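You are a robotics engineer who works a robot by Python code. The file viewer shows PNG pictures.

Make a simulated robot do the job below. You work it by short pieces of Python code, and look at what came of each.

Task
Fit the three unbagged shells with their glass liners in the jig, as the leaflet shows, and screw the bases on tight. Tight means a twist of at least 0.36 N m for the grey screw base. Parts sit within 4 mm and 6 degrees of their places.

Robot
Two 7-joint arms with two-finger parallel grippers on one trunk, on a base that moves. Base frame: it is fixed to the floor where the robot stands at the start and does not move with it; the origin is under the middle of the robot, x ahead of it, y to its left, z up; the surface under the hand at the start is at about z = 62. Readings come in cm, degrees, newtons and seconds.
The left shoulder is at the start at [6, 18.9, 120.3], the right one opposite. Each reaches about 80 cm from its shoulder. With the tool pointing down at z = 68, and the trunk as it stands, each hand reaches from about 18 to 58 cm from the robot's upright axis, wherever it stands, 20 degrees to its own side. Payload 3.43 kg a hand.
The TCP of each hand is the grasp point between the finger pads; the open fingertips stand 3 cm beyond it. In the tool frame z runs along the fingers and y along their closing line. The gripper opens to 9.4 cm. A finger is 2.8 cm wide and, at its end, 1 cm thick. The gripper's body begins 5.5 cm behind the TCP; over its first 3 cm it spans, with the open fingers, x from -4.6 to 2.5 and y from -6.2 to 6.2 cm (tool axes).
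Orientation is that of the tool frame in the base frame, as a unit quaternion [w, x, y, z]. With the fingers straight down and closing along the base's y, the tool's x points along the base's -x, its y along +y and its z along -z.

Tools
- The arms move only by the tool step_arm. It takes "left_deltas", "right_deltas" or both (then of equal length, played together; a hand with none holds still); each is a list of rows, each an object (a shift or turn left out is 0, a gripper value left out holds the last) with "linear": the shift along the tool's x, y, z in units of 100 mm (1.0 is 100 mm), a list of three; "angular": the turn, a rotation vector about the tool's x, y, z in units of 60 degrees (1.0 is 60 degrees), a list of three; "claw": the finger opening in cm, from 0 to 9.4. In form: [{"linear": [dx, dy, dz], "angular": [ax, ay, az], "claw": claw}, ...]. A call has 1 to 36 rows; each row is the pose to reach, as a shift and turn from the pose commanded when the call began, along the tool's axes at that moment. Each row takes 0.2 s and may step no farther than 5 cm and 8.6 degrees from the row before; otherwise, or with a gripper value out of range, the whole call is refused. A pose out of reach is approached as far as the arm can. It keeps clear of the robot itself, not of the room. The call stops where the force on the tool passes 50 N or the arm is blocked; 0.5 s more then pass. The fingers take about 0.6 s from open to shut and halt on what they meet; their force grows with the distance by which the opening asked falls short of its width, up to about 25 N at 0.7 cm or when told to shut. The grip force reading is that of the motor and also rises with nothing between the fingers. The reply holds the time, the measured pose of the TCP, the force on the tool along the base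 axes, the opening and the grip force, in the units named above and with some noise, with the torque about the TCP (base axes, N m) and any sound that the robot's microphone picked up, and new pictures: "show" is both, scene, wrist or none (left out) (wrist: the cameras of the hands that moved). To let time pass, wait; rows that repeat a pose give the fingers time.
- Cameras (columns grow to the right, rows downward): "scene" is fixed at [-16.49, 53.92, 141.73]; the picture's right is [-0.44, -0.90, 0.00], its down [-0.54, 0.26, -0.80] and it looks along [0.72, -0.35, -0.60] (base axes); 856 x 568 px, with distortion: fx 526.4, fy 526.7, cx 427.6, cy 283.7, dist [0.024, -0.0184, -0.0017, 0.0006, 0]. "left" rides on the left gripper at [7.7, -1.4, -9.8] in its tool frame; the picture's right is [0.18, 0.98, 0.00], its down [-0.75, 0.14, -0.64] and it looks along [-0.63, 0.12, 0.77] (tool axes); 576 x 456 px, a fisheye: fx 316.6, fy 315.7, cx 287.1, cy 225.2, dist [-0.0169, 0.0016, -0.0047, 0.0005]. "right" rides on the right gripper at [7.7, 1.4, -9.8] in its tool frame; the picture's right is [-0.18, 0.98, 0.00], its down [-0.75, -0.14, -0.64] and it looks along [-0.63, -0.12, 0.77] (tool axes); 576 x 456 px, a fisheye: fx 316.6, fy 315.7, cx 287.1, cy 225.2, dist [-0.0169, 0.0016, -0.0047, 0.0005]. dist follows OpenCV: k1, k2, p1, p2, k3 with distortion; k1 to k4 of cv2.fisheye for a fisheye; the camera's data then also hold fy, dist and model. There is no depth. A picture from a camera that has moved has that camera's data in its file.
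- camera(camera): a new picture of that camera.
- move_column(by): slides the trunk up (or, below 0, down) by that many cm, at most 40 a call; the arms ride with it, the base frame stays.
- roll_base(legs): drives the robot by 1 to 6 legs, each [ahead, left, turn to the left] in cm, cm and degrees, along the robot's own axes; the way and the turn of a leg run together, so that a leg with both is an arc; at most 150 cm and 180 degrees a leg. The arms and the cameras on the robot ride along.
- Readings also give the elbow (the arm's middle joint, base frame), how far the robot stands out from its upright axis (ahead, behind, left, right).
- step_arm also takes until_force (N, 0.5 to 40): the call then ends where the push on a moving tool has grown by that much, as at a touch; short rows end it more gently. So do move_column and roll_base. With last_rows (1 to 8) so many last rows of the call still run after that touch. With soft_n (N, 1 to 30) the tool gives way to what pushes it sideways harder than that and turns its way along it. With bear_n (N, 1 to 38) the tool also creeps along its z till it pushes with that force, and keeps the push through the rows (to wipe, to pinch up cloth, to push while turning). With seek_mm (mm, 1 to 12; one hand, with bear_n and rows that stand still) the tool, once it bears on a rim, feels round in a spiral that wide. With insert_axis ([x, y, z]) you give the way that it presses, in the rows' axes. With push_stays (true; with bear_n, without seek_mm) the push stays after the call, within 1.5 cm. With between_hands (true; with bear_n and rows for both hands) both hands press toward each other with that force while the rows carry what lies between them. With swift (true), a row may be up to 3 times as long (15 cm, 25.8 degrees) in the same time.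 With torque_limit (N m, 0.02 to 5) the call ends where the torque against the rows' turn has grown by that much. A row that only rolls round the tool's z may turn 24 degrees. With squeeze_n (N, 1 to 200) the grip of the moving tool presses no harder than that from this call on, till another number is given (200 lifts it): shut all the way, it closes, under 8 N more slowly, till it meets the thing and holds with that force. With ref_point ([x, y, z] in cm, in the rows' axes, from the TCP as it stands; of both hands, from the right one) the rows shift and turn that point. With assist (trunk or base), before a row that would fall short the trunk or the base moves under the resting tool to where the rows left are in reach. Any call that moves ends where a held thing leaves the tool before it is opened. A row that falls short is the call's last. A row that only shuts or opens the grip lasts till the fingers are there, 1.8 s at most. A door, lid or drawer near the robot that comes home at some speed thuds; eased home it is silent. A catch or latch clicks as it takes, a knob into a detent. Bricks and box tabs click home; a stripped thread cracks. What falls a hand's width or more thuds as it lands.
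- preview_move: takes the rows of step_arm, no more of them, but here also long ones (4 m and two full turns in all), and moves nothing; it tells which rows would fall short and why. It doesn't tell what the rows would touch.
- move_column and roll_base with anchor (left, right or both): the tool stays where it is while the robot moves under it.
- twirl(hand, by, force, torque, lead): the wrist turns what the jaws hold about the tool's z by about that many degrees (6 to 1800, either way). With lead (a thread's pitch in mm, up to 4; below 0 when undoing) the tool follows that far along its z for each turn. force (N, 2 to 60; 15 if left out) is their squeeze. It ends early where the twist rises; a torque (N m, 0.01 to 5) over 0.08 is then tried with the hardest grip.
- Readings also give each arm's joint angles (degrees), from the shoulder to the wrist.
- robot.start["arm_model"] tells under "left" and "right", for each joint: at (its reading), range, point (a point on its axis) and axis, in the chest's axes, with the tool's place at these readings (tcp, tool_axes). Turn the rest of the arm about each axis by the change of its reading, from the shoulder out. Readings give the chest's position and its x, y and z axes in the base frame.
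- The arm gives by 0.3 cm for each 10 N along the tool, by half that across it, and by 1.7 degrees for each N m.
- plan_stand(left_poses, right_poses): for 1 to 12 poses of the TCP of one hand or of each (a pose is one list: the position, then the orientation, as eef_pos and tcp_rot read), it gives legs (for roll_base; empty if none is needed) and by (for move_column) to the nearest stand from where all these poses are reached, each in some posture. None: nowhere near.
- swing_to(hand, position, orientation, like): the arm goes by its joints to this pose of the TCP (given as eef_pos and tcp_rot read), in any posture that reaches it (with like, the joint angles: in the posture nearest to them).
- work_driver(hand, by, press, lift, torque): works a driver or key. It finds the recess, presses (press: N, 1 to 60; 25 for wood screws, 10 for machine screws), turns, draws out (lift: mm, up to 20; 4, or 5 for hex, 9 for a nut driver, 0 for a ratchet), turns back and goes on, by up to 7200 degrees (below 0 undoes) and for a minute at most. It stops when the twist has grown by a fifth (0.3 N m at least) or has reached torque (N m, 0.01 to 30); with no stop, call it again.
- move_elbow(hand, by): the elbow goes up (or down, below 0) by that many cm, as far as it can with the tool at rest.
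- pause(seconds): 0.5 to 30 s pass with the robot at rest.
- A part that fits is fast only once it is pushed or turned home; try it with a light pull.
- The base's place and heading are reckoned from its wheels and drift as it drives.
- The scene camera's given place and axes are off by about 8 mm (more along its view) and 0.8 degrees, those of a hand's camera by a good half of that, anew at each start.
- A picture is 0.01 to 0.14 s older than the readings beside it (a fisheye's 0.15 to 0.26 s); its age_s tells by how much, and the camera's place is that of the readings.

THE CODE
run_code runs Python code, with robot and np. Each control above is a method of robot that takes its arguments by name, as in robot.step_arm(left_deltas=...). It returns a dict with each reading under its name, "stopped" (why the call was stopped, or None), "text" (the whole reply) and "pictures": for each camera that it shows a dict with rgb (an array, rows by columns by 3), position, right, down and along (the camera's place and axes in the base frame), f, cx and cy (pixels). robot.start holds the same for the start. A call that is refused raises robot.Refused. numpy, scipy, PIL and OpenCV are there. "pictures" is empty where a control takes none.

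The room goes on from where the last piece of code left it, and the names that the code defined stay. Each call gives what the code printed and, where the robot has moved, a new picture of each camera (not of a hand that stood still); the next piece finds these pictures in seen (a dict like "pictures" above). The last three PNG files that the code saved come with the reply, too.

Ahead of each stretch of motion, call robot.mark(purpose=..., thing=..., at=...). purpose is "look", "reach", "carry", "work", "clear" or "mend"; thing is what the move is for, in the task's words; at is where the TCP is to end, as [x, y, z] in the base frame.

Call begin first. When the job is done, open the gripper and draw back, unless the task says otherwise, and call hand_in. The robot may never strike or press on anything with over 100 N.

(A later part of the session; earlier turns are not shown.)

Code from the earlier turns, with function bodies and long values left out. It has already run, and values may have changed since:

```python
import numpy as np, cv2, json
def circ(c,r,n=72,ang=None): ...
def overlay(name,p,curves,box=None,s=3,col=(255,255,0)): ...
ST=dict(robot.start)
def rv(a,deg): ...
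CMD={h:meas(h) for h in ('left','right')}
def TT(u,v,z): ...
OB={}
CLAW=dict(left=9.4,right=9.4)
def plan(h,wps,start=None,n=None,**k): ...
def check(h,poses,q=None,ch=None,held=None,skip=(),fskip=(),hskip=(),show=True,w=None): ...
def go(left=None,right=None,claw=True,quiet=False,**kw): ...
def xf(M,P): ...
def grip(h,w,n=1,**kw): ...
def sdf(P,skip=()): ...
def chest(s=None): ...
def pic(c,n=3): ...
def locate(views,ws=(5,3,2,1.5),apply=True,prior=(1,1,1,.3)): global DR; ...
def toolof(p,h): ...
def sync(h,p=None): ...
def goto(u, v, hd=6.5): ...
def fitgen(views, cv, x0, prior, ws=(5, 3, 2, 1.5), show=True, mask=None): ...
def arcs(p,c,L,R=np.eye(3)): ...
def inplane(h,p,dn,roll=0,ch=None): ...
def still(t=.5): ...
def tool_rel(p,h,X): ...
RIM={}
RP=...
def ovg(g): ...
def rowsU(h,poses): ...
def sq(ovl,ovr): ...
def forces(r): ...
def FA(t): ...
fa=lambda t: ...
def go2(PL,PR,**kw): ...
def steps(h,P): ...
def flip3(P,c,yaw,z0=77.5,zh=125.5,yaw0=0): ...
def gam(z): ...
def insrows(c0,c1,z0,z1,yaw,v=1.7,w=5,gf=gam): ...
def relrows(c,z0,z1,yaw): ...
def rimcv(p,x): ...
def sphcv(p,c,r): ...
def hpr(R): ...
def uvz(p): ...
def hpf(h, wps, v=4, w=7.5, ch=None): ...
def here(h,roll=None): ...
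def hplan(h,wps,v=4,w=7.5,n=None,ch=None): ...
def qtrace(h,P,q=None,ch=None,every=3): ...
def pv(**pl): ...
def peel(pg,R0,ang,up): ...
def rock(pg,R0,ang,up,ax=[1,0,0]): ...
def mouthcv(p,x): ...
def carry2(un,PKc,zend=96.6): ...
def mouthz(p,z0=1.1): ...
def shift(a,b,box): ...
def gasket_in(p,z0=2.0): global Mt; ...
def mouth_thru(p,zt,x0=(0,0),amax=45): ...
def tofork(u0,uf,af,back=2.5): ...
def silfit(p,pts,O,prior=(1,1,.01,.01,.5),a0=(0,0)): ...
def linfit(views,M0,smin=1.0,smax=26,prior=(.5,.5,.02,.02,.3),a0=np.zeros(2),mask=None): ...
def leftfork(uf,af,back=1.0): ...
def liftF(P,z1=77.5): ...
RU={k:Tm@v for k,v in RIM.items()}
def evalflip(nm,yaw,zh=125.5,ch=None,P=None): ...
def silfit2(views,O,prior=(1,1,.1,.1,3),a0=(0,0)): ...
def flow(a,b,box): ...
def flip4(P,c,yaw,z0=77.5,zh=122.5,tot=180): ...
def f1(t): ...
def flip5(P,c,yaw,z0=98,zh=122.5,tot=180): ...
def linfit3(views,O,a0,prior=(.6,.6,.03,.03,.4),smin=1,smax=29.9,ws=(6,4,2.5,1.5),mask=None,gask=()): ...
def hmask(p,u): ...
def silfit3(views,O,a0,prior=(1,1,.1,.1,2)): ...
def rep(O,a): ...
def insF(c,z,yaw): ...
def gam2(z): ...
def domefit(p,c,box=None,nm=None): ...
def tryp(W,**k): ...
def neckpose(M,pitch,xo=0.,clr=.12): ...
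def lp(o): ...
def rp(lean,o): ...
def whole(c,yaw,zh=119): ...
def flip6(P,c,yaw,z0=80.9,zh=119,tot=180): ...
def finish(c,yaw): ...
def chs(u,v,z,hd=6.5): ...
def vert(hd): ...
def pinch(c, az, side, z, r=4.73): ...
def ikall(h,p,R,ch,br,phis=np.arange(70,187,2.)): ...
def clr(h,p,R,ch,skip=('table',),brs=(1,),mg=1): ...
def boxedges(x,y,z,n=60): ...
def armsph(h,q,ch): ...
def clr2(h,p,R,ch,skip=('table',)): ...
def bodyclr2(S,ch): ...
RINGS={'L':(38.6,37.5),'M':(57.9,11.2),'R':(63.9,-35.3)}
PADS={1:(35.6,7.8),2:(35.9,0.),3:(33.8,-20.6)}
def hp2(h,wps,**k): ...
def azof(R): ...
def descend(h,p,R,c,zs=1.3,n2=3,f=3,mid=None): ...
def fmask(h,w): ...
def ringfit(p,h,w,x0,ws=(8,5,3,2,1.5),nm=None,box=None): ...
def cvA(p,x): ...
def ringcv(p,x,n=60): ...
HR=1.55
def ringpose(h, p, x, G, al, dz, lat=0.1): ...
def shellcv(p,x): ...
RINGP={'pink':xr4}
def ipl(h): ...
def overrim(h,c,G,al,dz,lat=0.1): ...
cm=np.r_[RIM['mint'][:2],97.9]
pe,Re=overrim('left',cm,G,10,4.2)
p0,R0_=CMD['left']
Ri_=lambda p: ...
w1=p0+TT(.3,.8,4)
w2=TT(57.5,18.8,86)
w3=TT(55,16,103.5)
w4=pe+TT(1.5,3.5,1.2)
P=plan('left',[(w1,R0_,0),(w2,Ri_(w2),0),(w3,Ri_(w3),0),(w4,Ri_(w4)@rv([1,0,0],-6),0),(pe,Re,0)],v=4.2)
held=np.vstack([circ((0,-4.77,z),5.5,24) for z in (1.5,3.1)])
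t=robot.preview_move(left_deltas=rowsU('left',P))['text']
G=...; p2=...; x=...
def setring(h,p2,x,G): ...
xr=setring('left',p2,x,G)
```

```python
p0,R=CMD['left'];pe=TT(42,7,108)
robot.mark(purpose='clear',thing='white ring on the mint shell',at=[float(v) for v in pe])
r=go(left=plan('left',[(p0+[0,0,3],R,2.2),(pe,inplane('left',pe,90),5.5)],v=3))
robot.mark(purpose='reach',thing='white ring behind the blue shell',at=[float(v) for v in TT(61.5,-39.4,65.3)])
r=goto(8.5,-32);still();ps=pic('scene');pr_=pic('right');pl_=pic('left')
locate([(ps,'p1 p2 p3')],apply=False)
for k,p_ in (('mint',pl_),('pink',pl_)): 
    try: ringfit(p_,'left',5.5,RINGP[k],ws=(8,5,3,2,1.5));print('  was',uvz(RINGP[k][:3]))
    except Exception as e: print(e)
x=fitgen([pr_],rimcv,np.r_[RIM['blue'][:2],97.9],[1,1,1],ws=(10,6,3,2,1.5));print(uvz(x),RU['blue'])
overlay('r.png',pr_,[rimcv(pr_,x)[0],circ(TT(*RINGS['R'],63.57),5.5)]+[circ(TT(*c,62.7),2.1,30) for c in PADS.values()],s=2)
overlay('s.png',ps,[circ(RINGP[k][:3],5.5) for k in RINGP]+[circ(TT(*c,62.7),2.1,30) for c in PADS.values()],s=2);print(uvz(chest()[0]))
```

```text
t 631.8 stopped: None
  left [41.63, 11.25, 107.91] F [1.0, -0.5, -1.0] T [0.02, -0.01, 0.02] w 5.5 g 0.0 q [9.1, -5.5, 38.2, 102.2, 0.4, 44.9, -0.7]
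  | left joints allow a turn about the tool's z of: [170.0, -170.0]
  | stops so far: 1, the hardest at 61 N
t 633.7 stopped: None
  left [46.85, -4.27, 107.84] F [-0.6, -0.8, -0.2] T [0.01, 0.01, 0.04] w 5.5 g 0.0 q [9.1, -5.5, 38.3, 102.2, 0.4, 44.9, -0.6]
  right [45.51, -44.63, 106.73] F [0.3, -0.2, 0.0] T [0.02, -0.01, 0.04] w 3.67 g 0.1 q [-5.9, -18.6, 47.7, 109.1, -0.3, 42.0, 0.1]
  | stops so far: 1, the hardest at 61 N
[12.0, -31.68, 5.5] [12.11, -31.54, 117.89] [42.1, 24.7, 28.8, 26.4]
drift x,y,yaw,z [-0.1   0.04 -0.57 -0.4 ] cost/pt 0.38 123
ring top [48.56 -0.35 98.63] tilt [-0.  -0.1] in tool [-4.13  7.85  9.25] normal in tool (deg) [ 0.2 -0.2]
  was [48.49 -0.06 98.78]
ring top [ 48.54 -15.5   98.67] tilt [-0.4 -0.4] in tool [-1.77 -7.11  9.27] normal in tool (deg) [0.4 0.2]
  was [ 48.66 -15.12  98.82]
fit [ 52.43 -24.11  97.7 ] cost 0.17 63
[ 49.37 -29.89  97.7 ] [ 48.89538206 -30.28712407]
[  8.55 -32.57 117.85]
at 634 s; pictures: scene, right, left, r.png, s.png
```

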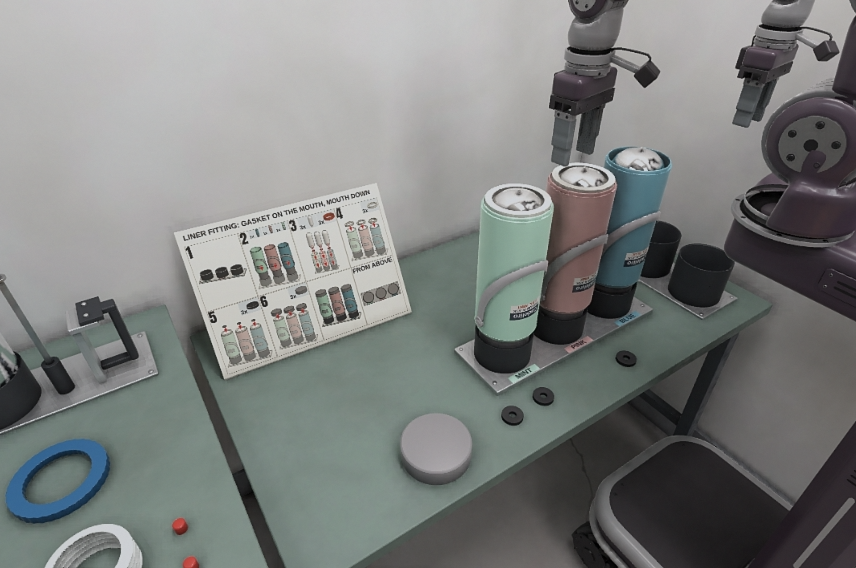

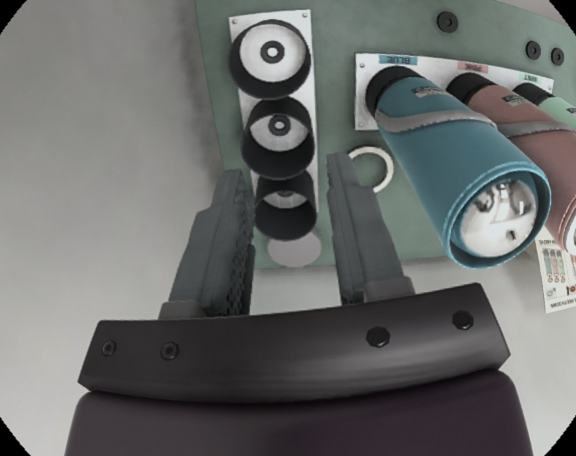

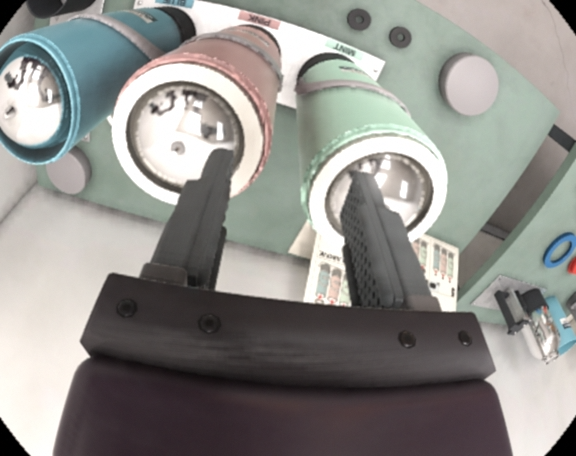

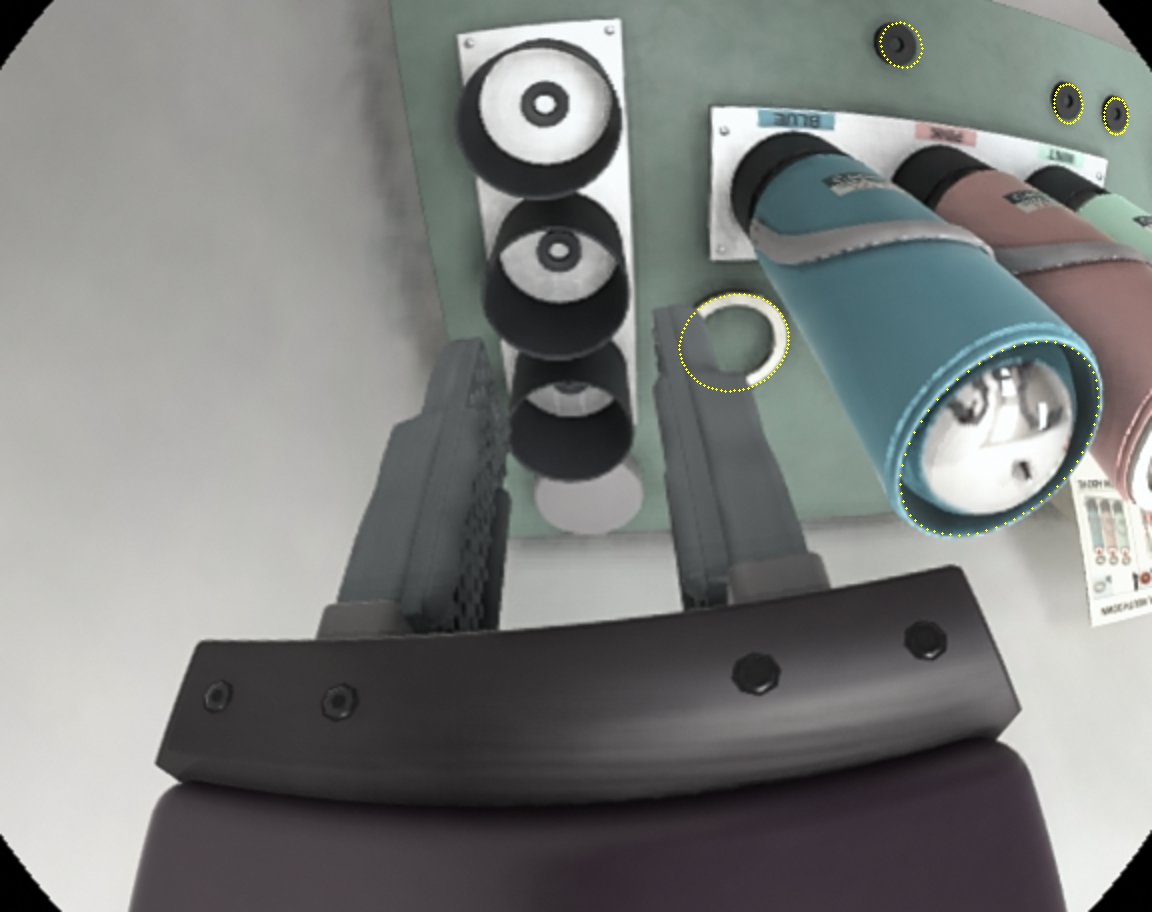

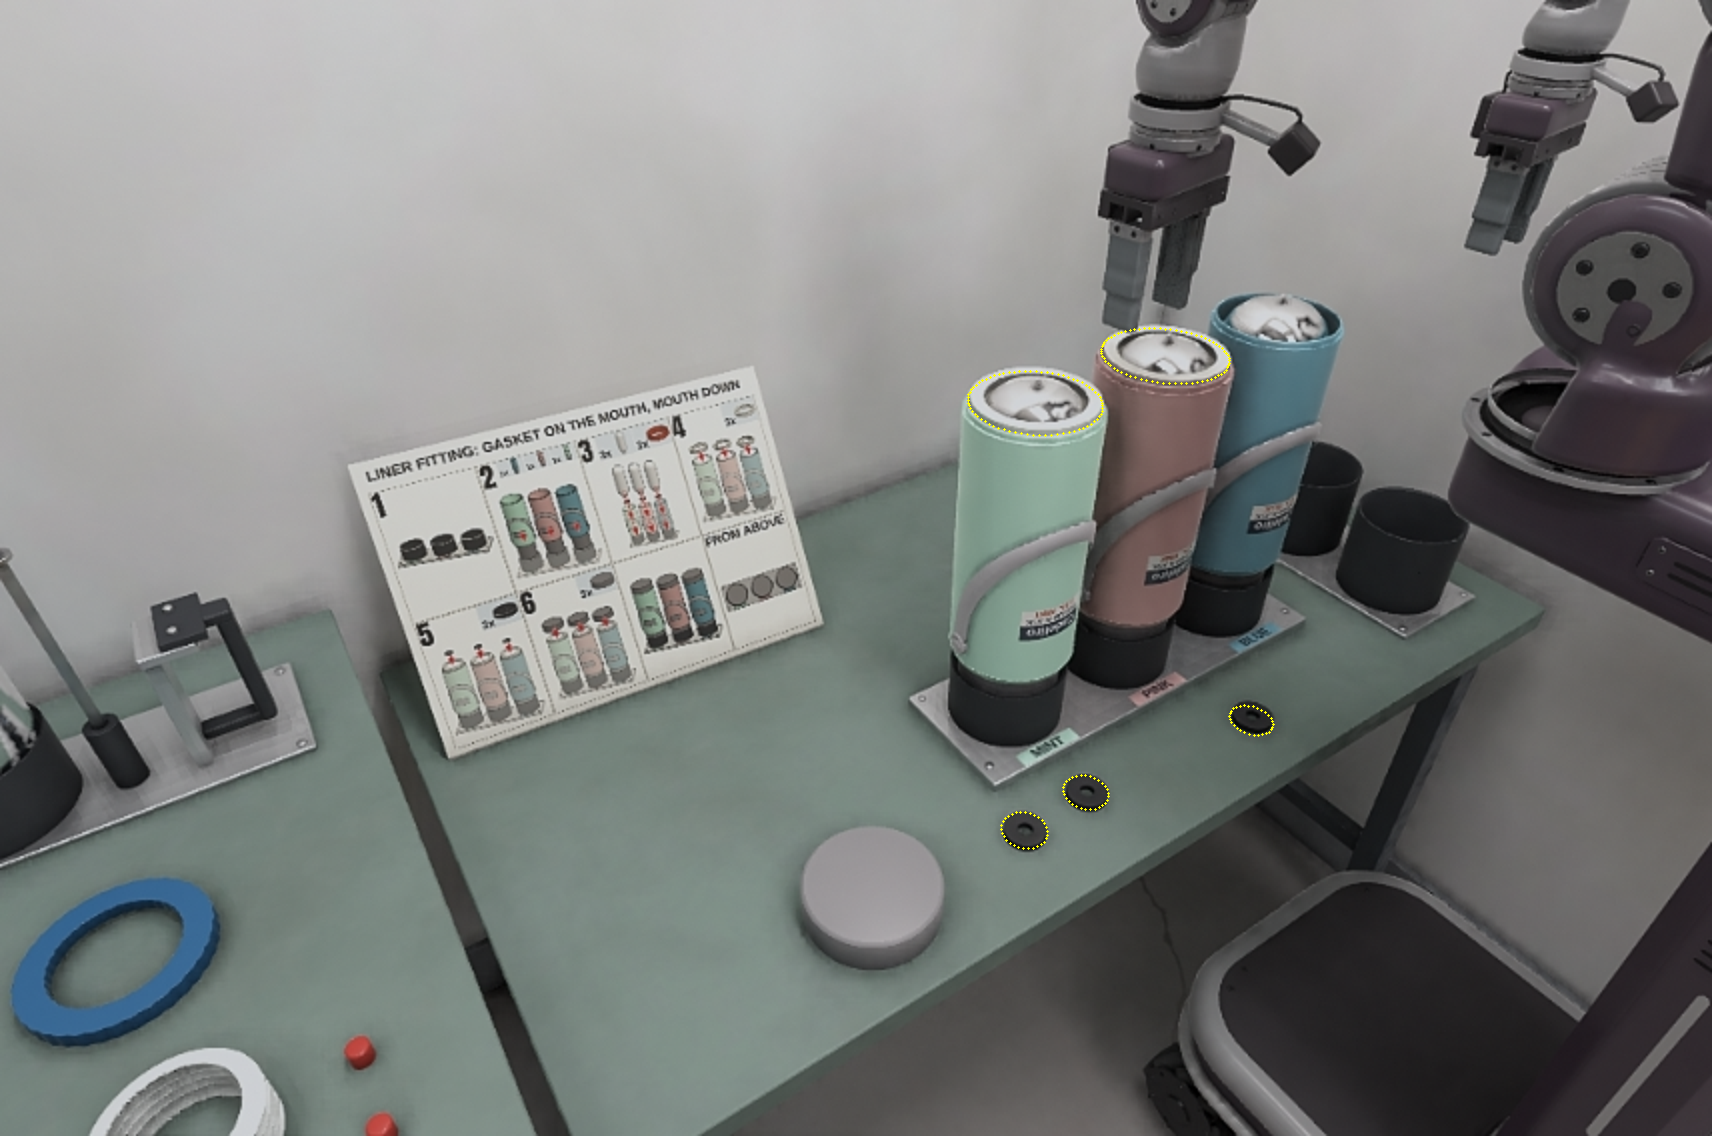

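```python
def hv(h):
    a=here(h);return (a[0],0,azof(CMD[h][1]),90,0,a[5])
cR=np.array(RINGS['R']);azR=-118;gR=cR+4.77*np.array([np.cos(np.radians(azR)),np.sin(np.radians(azR))]);hdR=6.5+azR+270
PR=hplan('right',[hv('right'),((52,-46,103),0,55,90,0,3.4),((60,-42,90),0,125,90,0,3.2),((gR[0]+.5,gR[1]-.8,80),0,hdR-3,90,0,3.2),((gR[0],gR[1],73),0,hdR,90,0,3.2)],v=4.2)
PL=hplan('left',[hv('left'),((38,-5,106),0,12,90,0,5.6),((33.5,-1,97),0,7,90,0,5.8),((33.5,0,84),0,6.5,90,0,6),((35,0,72),0,6.5,90,0,6)],n=len(PR))
fin=lambda P,z:P+[(np.r_[P[-1][0][:2],z],P[-1][1],P[-1][2])]
print(len(PR),steps('right',PR),steps('left',PL));check('right',fin(PR,65.3),skip=('table',));check('left',fin(PL,65.3),skip=('table',))
print(robot.preview_move(left_deltas=rowsU('left',fin(PL,65.3)),right_deltas=rowsU('right',fin(PR,65.3)))['text']);qtrace('right',fin(PR,65.3),every=4);qtrace('left',PL,every=4)
```

```text
23 (np.float64(7.4), np.float64(4.2)) (np.float64(1.2), np.float64(2.2))
right n 24 ikerr 0.01 qend [ -14.  106.   12.   18.    0.   44. -138.] qmin [ -14.  -17.   12.   18.   -0.   38. -138.] qmax [ -6. 106.  48. 107.   0.  44.  -3.] 
    [(('body', 'rack2'), (2.0, 23)), (('arm', 'blueJ'), (2.1, 23)), (('body', 'rack3'), (2.4, 23)), (('arm', 'blueD'), (2.7, 23)), (('body', 'blueJ'), (4.3, 23))]
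left n 24 ikerr 0.02 qend [ 34.  60.  69.  57.   0.  -6. -34.] qmin [  9. -17.  39.  57.  -1.  -6. -36.] qmax [ 36.  60.  73. 118.   0.  45.  -1.] 
    [(('body', 'mintJ'), (2.2, 22)), (('arm', 'mintJ'), (2.4, 23)), (('arm', 'mintD'), (3.4, 23)), (('body', 'cupM'), (3.5, 23)), (('fing', 'pinkD'), (4.3, 0))]
every row is in reach
    0 [ 41. -49. 107.] [ -6. -17.  48. 107.  -0.  42.  -3.] 0.01
    4 [ 49. -47. 104.] [ -8.   1.  46.  90.   0.  44. -29.] 0.0
    8 [ 55. -45. 101.] [ -9.  15.  44.  77.   0.  44. -57.] 0.0
    12 [ 58. -43.  95.] [-11.  29.  43.  67.   0.  42. -85.] 0.0
    16 [ 61. -42.  88.] [ -12.   44.   40.   56.    0.   40. -113.] 0.0
    20 [ 62. -40.  77.] [ -14.   69.   33.   40.    0.   38. -137.] 0.0
    23 [ 62. -40.  65.] [ -14.  106.   12.   18.    0.   44. -138.] 0.0
    0 [ 45.  -9. 108.] [  9.  -6.  39. 103.  -0.  45.  -1.] 0.0
    4 [ 38.  -5. 106.] [ 20. -16.  43. 115.  -0.  38. -14.] 0.0
    8 [ 34.  -2. 100.] [ 32. -13.  52. 118.  -0.  24. -30.] 0.0
    12 [33. -0. 91.] [ 35.   0.  62. 109.  -0.   9. -34.] 0.0
    16 [34.  0. 83.] [ 36.  17.  71.  94.  -1.  -1. -35.] 0.02
    20 [35.  0. 74.] [ 34.  37.  72.  75.   0.  -5. -34.] 0.0
    22 [35. -0. 72.] [ 34.  43.  72.  71.   0.  -5. -34.] 0.01
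at 634 s; pictures: scene
```

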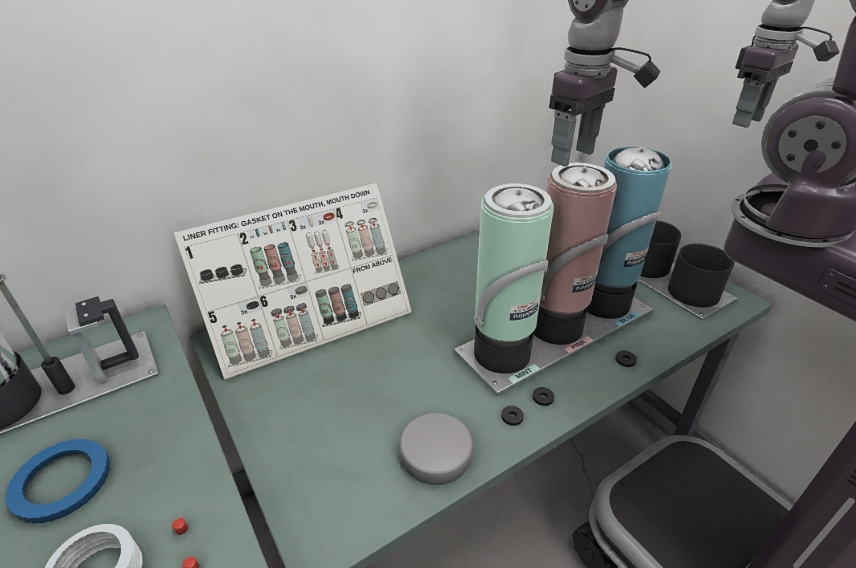

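```python
r=go(left=PL,right=PR);still();pr_=pic('right');pl_=pic('left')
xm,Gm=ringfit(pr_,'right',3.2,np.r_[TT(*cR,63.57),0,0],ws=(12,8,5,3,2,1.5),nm='r.png');print(ST['chest position'])
def padcv(p,x,ro=2.1,hp=0.7):
    a=np.linspace(0,2*np.pi,36,endpoint=False);X,T=arcs(p,x[:3],[(ro,0,'f',80),(ro,-hp,'n',60),(.65,0,'n',90)]);return X,T
xp=fitgen([pl_],padcv,TT(*PADS[2],62.7),[1,1,.3],ws=(8,5,3,2,1.5));print(uvz(xp));overlay('l.png',pl_,[padcv(pl_,xp)[0]],(200,0,400,200),5)
```

```text
t 640.0 stopped: None
  left [35.1, 3.82, 72.01] F [-0.3, 0.0, 0.7] T [-0.02, 0.0, -0.01] w 6.01 g 0.0 q [34.1, 56.1, 52.2, 84.6, 0.9, -13.0, -34.9]
  right [65.66, -33.05, 73.22] F [-0.9, 1.2, 0.3] T [0.0, 0.02, 0.03] w 3.26 g 0.1 q [-14.3, 83.0, 22.1, 39.5, 0.0, 35.3, -137.6]
  | left joints allow a turn about the tool's z of: [130.0, -200.0]
  | right joints allow a turn about the tool's z of: [310.0, -30.0]
  | stops so far: 1, the hardest at 61 N
ring top [ 64.   -35.35  63.58] tilt [ 0.1 -0.1] in tool [-0.19 -4.6   9.63] normal in tool (deg) [0. 0.]
[12.06, -31.36, 119.25]
fit [35.98  3.99 61.79] cost 0.34 73
[36.2  -0.11 61.79]
at 641 s; pictures: scene, right, left, r.png, l.png
```

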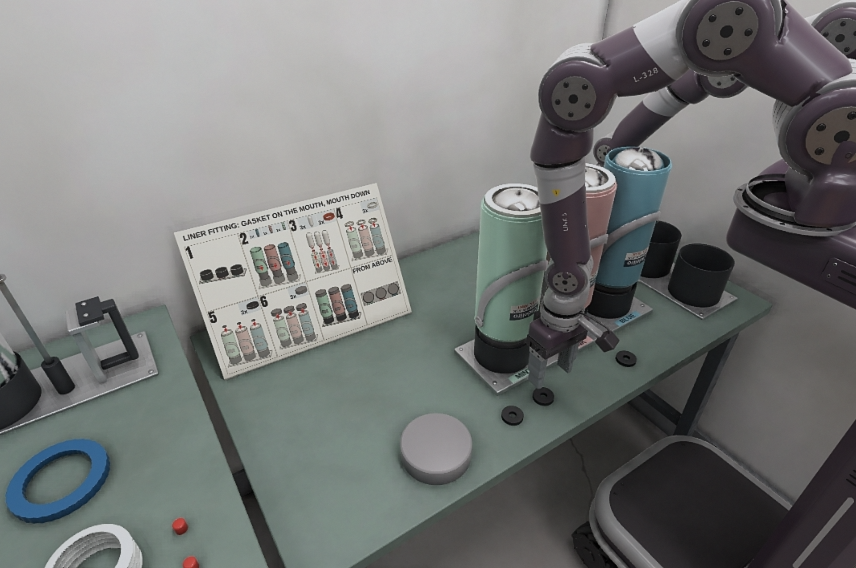

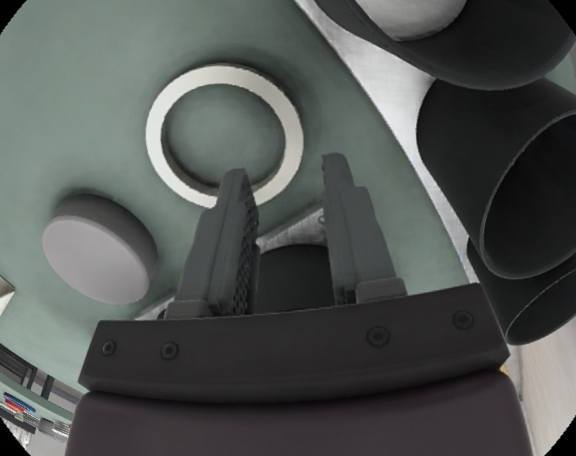

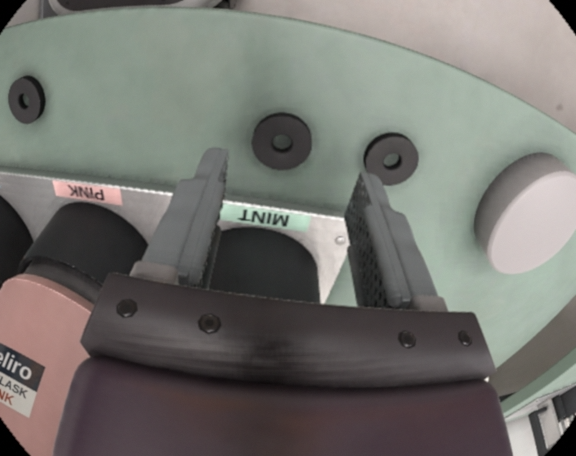

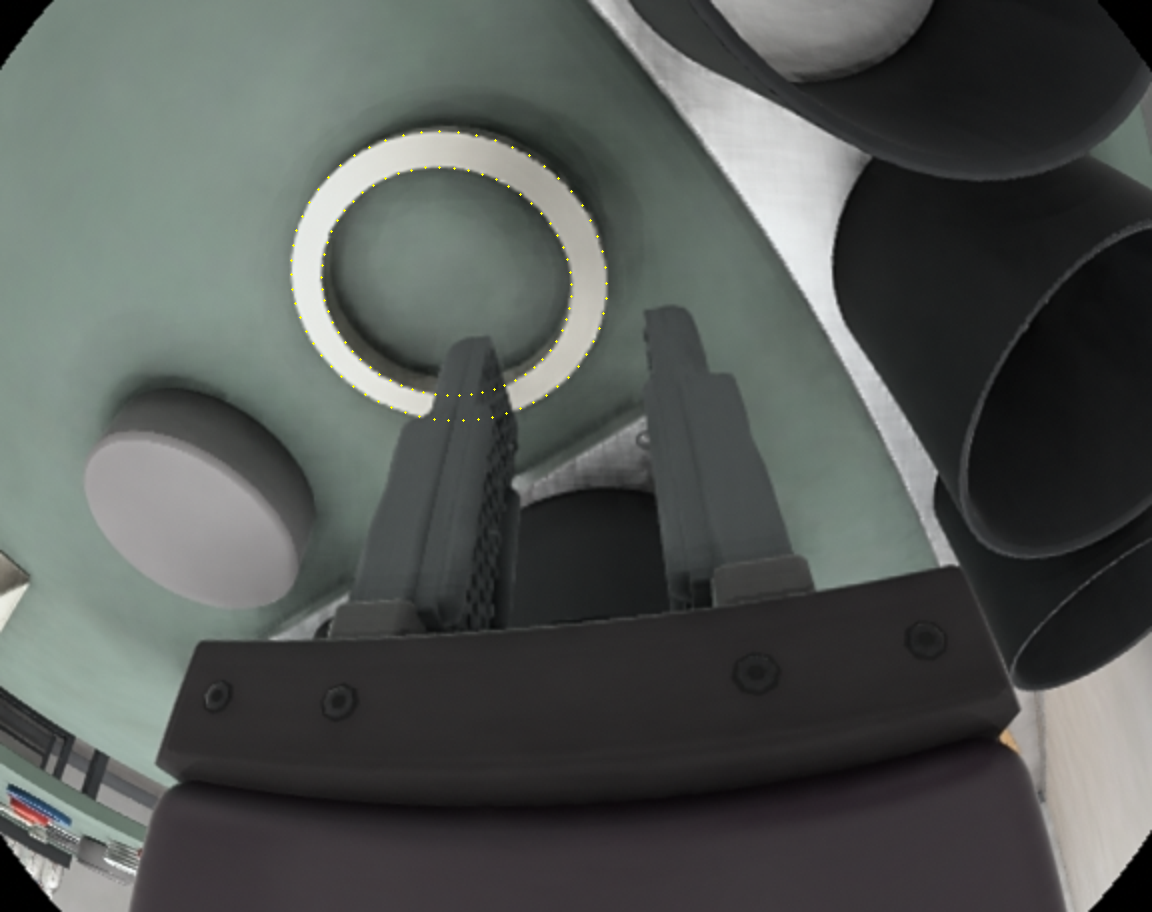

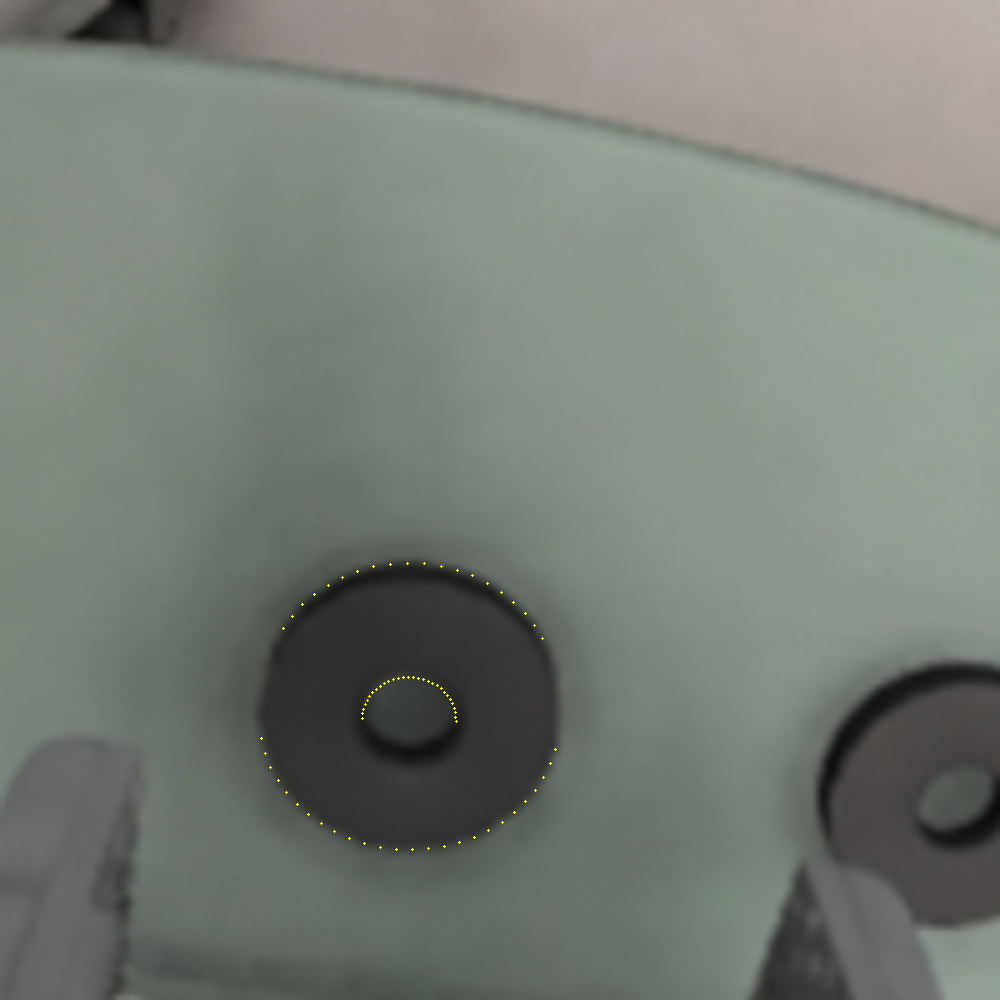

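```python
def padcv(p,x):
    return arcs(p,x[:3],[(RP,0,'f',80),(RP,-HP,'n',60),(RH,0,'n',80)])
def cvP(p,x):
    return arcs(p,np.r_[x[:2],62.0+x[2]],[(x[3],0,'f',80),(x[3],-x[2],'n',60),(x[4],0,'n',80),(x[4],-x[2],'f',50)])
xa=fitgen([pl_],cvP,np.r_[xp[:2],.8,2.0,.63],[1,1,.5,.3,.2],ws=(3,2,1.5));print(uvz(np.r_[xa[:2],62]))
xb=fitgen([pl_],cvP,np.r_[TT(35.7,7.7,0)[:2],.8,2.0,.63],[1,1,.5,.3,.2],ws=(6,4,3,2,1.5),mask=fmask('left',6));print(uvz(np.r_[xb[:2],62]))
overlay('l.png',pl_,[cvP(pl_,xa)[0],cvP(pl_,xb)[0]],(230,90,430,200),6)
def nowclr(h):
    S=armsph(h,ST[h+'_joint angles'],chest());d={k:round(float((x-S[:,3]).min()),1) for k,x in sdf(S[:,:3],('table',)).items()};print(h,sorted(d.items(),key=lambda a:a[1])[:3])
nowclr('left');nowclr('right')
RL=vert(6.5);pL=np.r_[xa[:2],65.15];RR=vert(azof(CMD['right'][1]));pR=np.r_[xm[:2],65.3]+4.77*RR[:,1]
for h,p,R in (('left',pL,RL),('right',pR,RR)):
    m,Q,ph=ikall(h,p,R,chest(),1,np.arange(100,215,3.))
    for i in np.where(m>0)[0]:
        S=armsph(h,Q[i],chest());print(h,ph[i],Q[i].round(0),round(min((x-S[:,3]).min() for x in sdf(S[:,:3],('table',)).values()),1))
print(robot.preview_move(left_deltas=rowsU('left',[(pL,RL,6)]),right_deltas=rowsU('right',[(pR,RR,3.2)]))['text'])
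```

```text
fit [35.92  3.97 -0.12  2.11  0.65] cost 0.21 78
[36.14 -0.12 62.  ]
fit [34.44 11.78  0.48  2.04  0.63] cost 0.09 83
[35.55  7.81 62.  ]
left [('mintJ', 2.9), ('mintD', 3.6), ('pinkJ', 9.8)]
right [('blueJ', 3.6), ('blueD', 3.9), ('wallR', 6.1)]
left 172.0 [ 32.  59.  92.  22.   0.   8. -32.] 1.3
left 175.0 [ 32.  59.  86.  30.   0.   5. -32.] 1.3
left 178.0 [ 32.  61.  80.  37.   0.   2. -32.] 1.3
every row is in reach
at 641 s; pictures: scene, l.png
```

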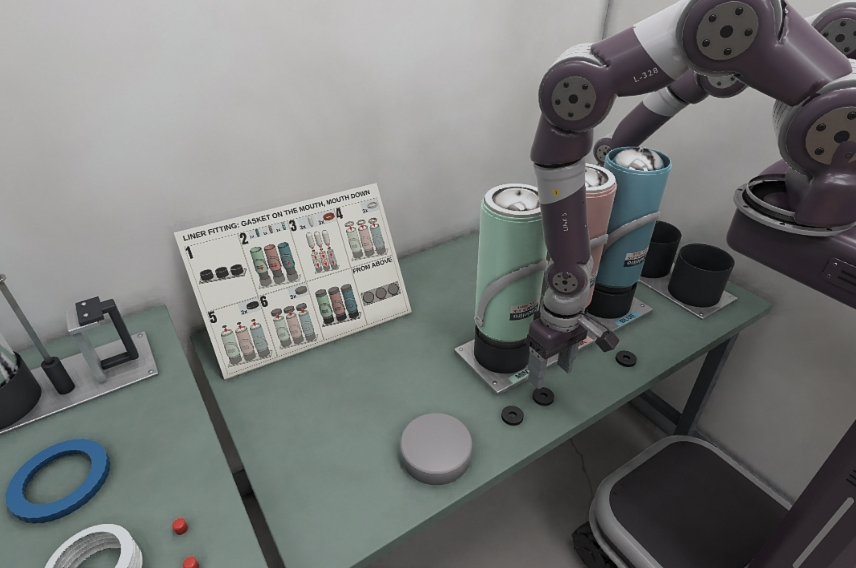

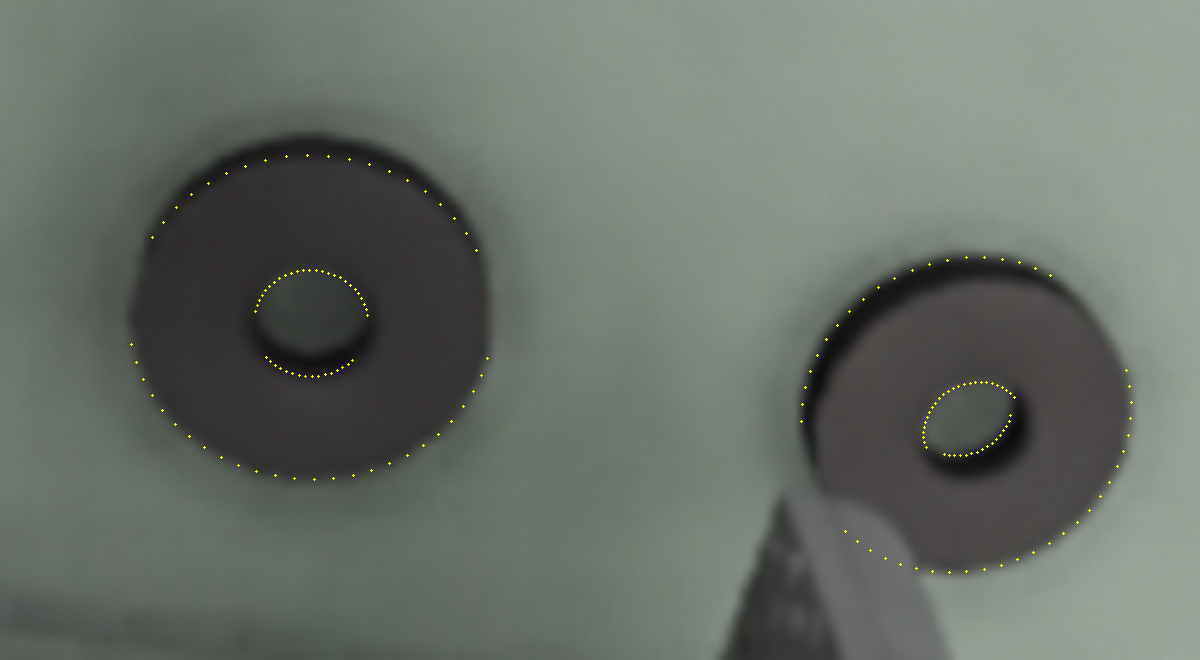

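```python
RP,HP,RH=2.04,0.52,0.64
xp=fitgen([pl_],padcv,np.r_[xa[:2],62.52],[1,1,.05],ws=(2,1.5,1));print(uvz(xp));PADS[2]=tuple(uvz(xp)[:2]);PADS[1]=tuple(uvz(np.r_[xb[:2],0])[:2])
pL=np.r_[xp[:2],65.0];n=5
PL=plan('left',[(pL+[0,0,1.2],RL,5.4)],n=n);PR=plan('right',[(pR+[0,0,1.2],RR,3.2)],n=n)
r=go(left=PL,right=PR);nowclr('left');nowclr('right')
if not r['stopped']:
    r=go(left=[(pL+[0,0,z],RL,5.4) for z in (.75,.4,.2,.05,-.1,-.25)],right=[(pR+[0,0,z],RR,3.2) for z in (.7,.3,0,0,0,0)],until_force=2.5,claw=False)
    still();nowclr('left');nowclr('right');pl_=pic('left');print(tool_rel(pl_,'left',fitgen([pl_],padcv,xp,[1,1,.3],ws=(4,3,2,1.5),mask=fmask('left',5.4))).round(2),ST['left_mean force'],ST['chest position'])
```

```text
fit [35.87  3.87 62.52] cost 0.25 28
[36.08 -0.22 62.52]
t 642.1 stopped: None
  left [36.09, 3.71, 66.19] F [-0.6, 0.8, -0.7] T [0.01, 0.01, 0.01] w 5.4 g 0.1 q [32.9, 69.8, 49.0, 72.3, -1.3, -11.0, -31.6]
  right [65.81, -32.95, 66.55] F [-0.4, 0.0, 0.0] T [-0.01, 0.0, -0.02] w 3.26 g 0.1 q [-14.2, 106.3, 8.2, 23.7, 0.0, 41.6, -137.7]
  | left joints allow a turn about the tool's z of: [140.0, -200.0]
  | right joints allow a turn about the tool's z of: [310.0, -30.0]
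  | stops so far: 1, the hardest at 61 N
left [('mintJ', 1.4), ('mintD', 1.8), ('cupM', 7.7)]
right [('blueJ', 2.1), ('blueD', 2.6), ('wallR', 6.1)]
t 643.9 stopped: stopped in row 6 (left hand): the force on the tool changed by as much as was asked; the commanded pose now lies on the row's line, as far along as the tool got
  left [36.17, 3.64, 64.97] F [0.3, -0.1, 0.0] T [-0.01, 0.02, 0.01] w 5.4 g 0.0 q [32.5, 72.8, 48.1, 69.7, -1.1, -10.7, -31.4]
  right [65.88, -33.03, 65.42] F [-0.2, 0.0, 0.9] T [-0.02, -0.02, 0.01] w 3.26 g 0.1 q [-14.3, 114.1, 1.5, 19.5, 0.0, 44.7, -137.7]
  | left joints allow a turn about the tool's z of: [140.0, -200.0]
  | right joints allow a turn about the tool's z of: [310.0, -30.0]
  | stops so far: 1, the hardest at 61 N
  | stopped in row 6 (left hand): the force on the tool changed by as much as was asked; the commanded pose now lies on the row's line, as far along as the tool got
left [('mintJ', 1.1), ('mintD', 1.7), ('cupM', 6.6)]
right [('blueJ', 2.0), ('blueD', 2.6), ('wallR', 6.1)]
fit [35.5   3.94 62.55] cost 0.15 51
[ 0.18 -0.06  2.36] [-0.01, -0.24, 0.23] [12.06, -31.37, 119.25]
at 644 s; pictures: scene, right, left
```

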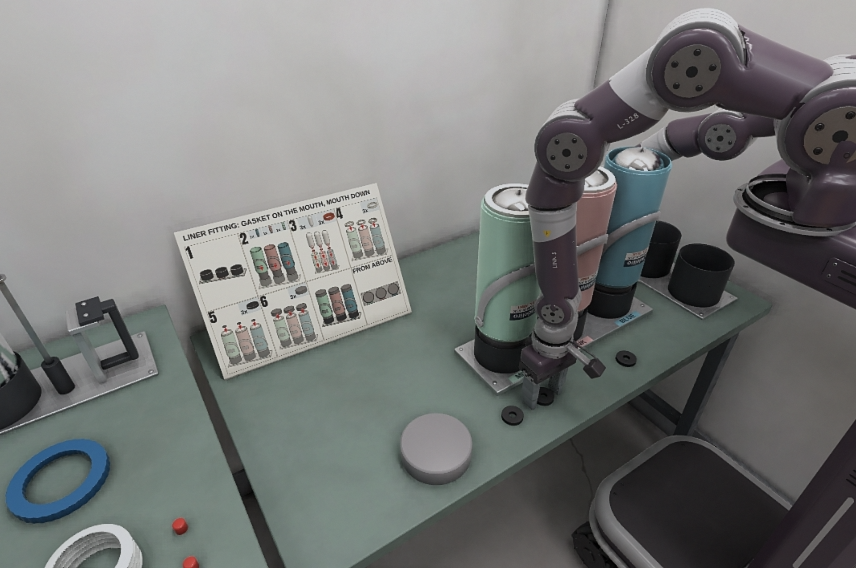

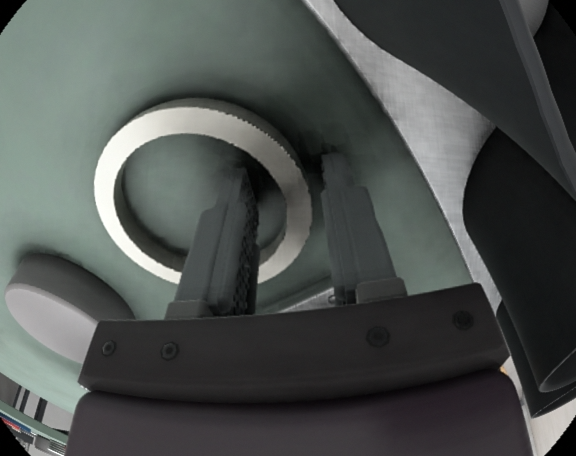

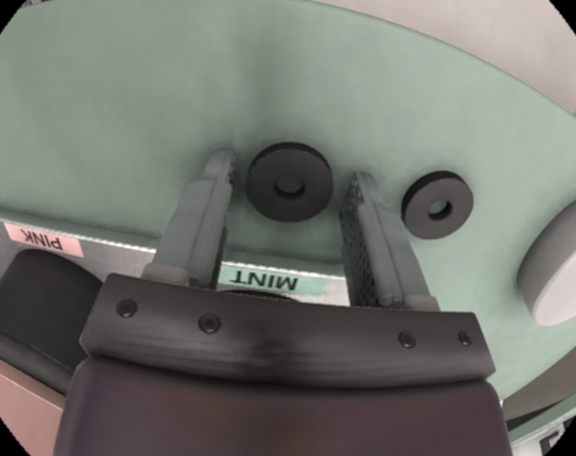

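```python
sync('left');sync('right')
r=go(left=[(CMD['left'][0]+[0,0,.03],CMD['left'][1],0)],right=[(*CMD['right'],0)],squeeze_n=13);still();pl_=pic('left');pr_=pic('right')
M=toolof(pr_,'right');x2,GR=ringfit(pr_,'right',1.3,np.r_[xf(M,[[0,-4.78,1.8]])[0],0,0],ws=(10,6,4,3,2,1.5),nm='r.png',box=(60,60,340,310))
xp=fitgen([pl_],padcv,xf(toolof(pl_,'left'),[[.18,0,2.38]])[0],[1,1,.3],ws=(4,3,2,1.5),mask=fmask('left',4.1));GP=tool_rel(pl_,'left',xp);print(GP.round(2));overlay('l.png',pl_,[padcv(pl_,xp)[0]],(190,110,390,260),5)
```

```text
t 646.0 stopped: stopped in row 1 (right hand): the arm was blocked (upper arm on the robot's body); the commanded pose is now the measured one
  left [36.15, 3.58, 65.06] F [0.0, 0.5, -0.3] T [0.01, -0.02, 0.02] w 3.85 g 11.5 q [32.5, 72.7, 48.3, 69.8, -0.9, -10.8, -31.5]
  right [65.93, -33.13, 65.55] F [0.1, 1.0, 0.4] T [0.04, -0.03, 0.0] w 1.25 g 11.4 q [-14.3, 115.6, -0.3, 18.9, -0.2, 45.9, -137.5]
  | left joints allow a turn about the tool's z of: [140.0, -200.0]
  | right joints allow a turn about the tool's z of: [310.0, -30.0]
  | the right upper arm leant on something, up to 53 N
  | hardest press of base, trunk or arm so far: 42 N
  | stops so far: 2, the hardest at 61 N
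  | stopped in row 1 (right hand): the arm was blocked (upper arm on the robot's body); the commanded pose is now the measured one
ring top [ 64.42 -35.13  63.83] tilt [-0.4 -0.1] in tool [-0.11 -4.77  1.89] normal in tool (deg) [-0.2 -0.1]
fit [35.54  4.01 62.85] cost 0.23 47
[0.11 0.02 2.31]
at 646 s; hardest press of base, trunk or arm so far: 42 N; pictures: scene, right, left, r.png, l.png
```

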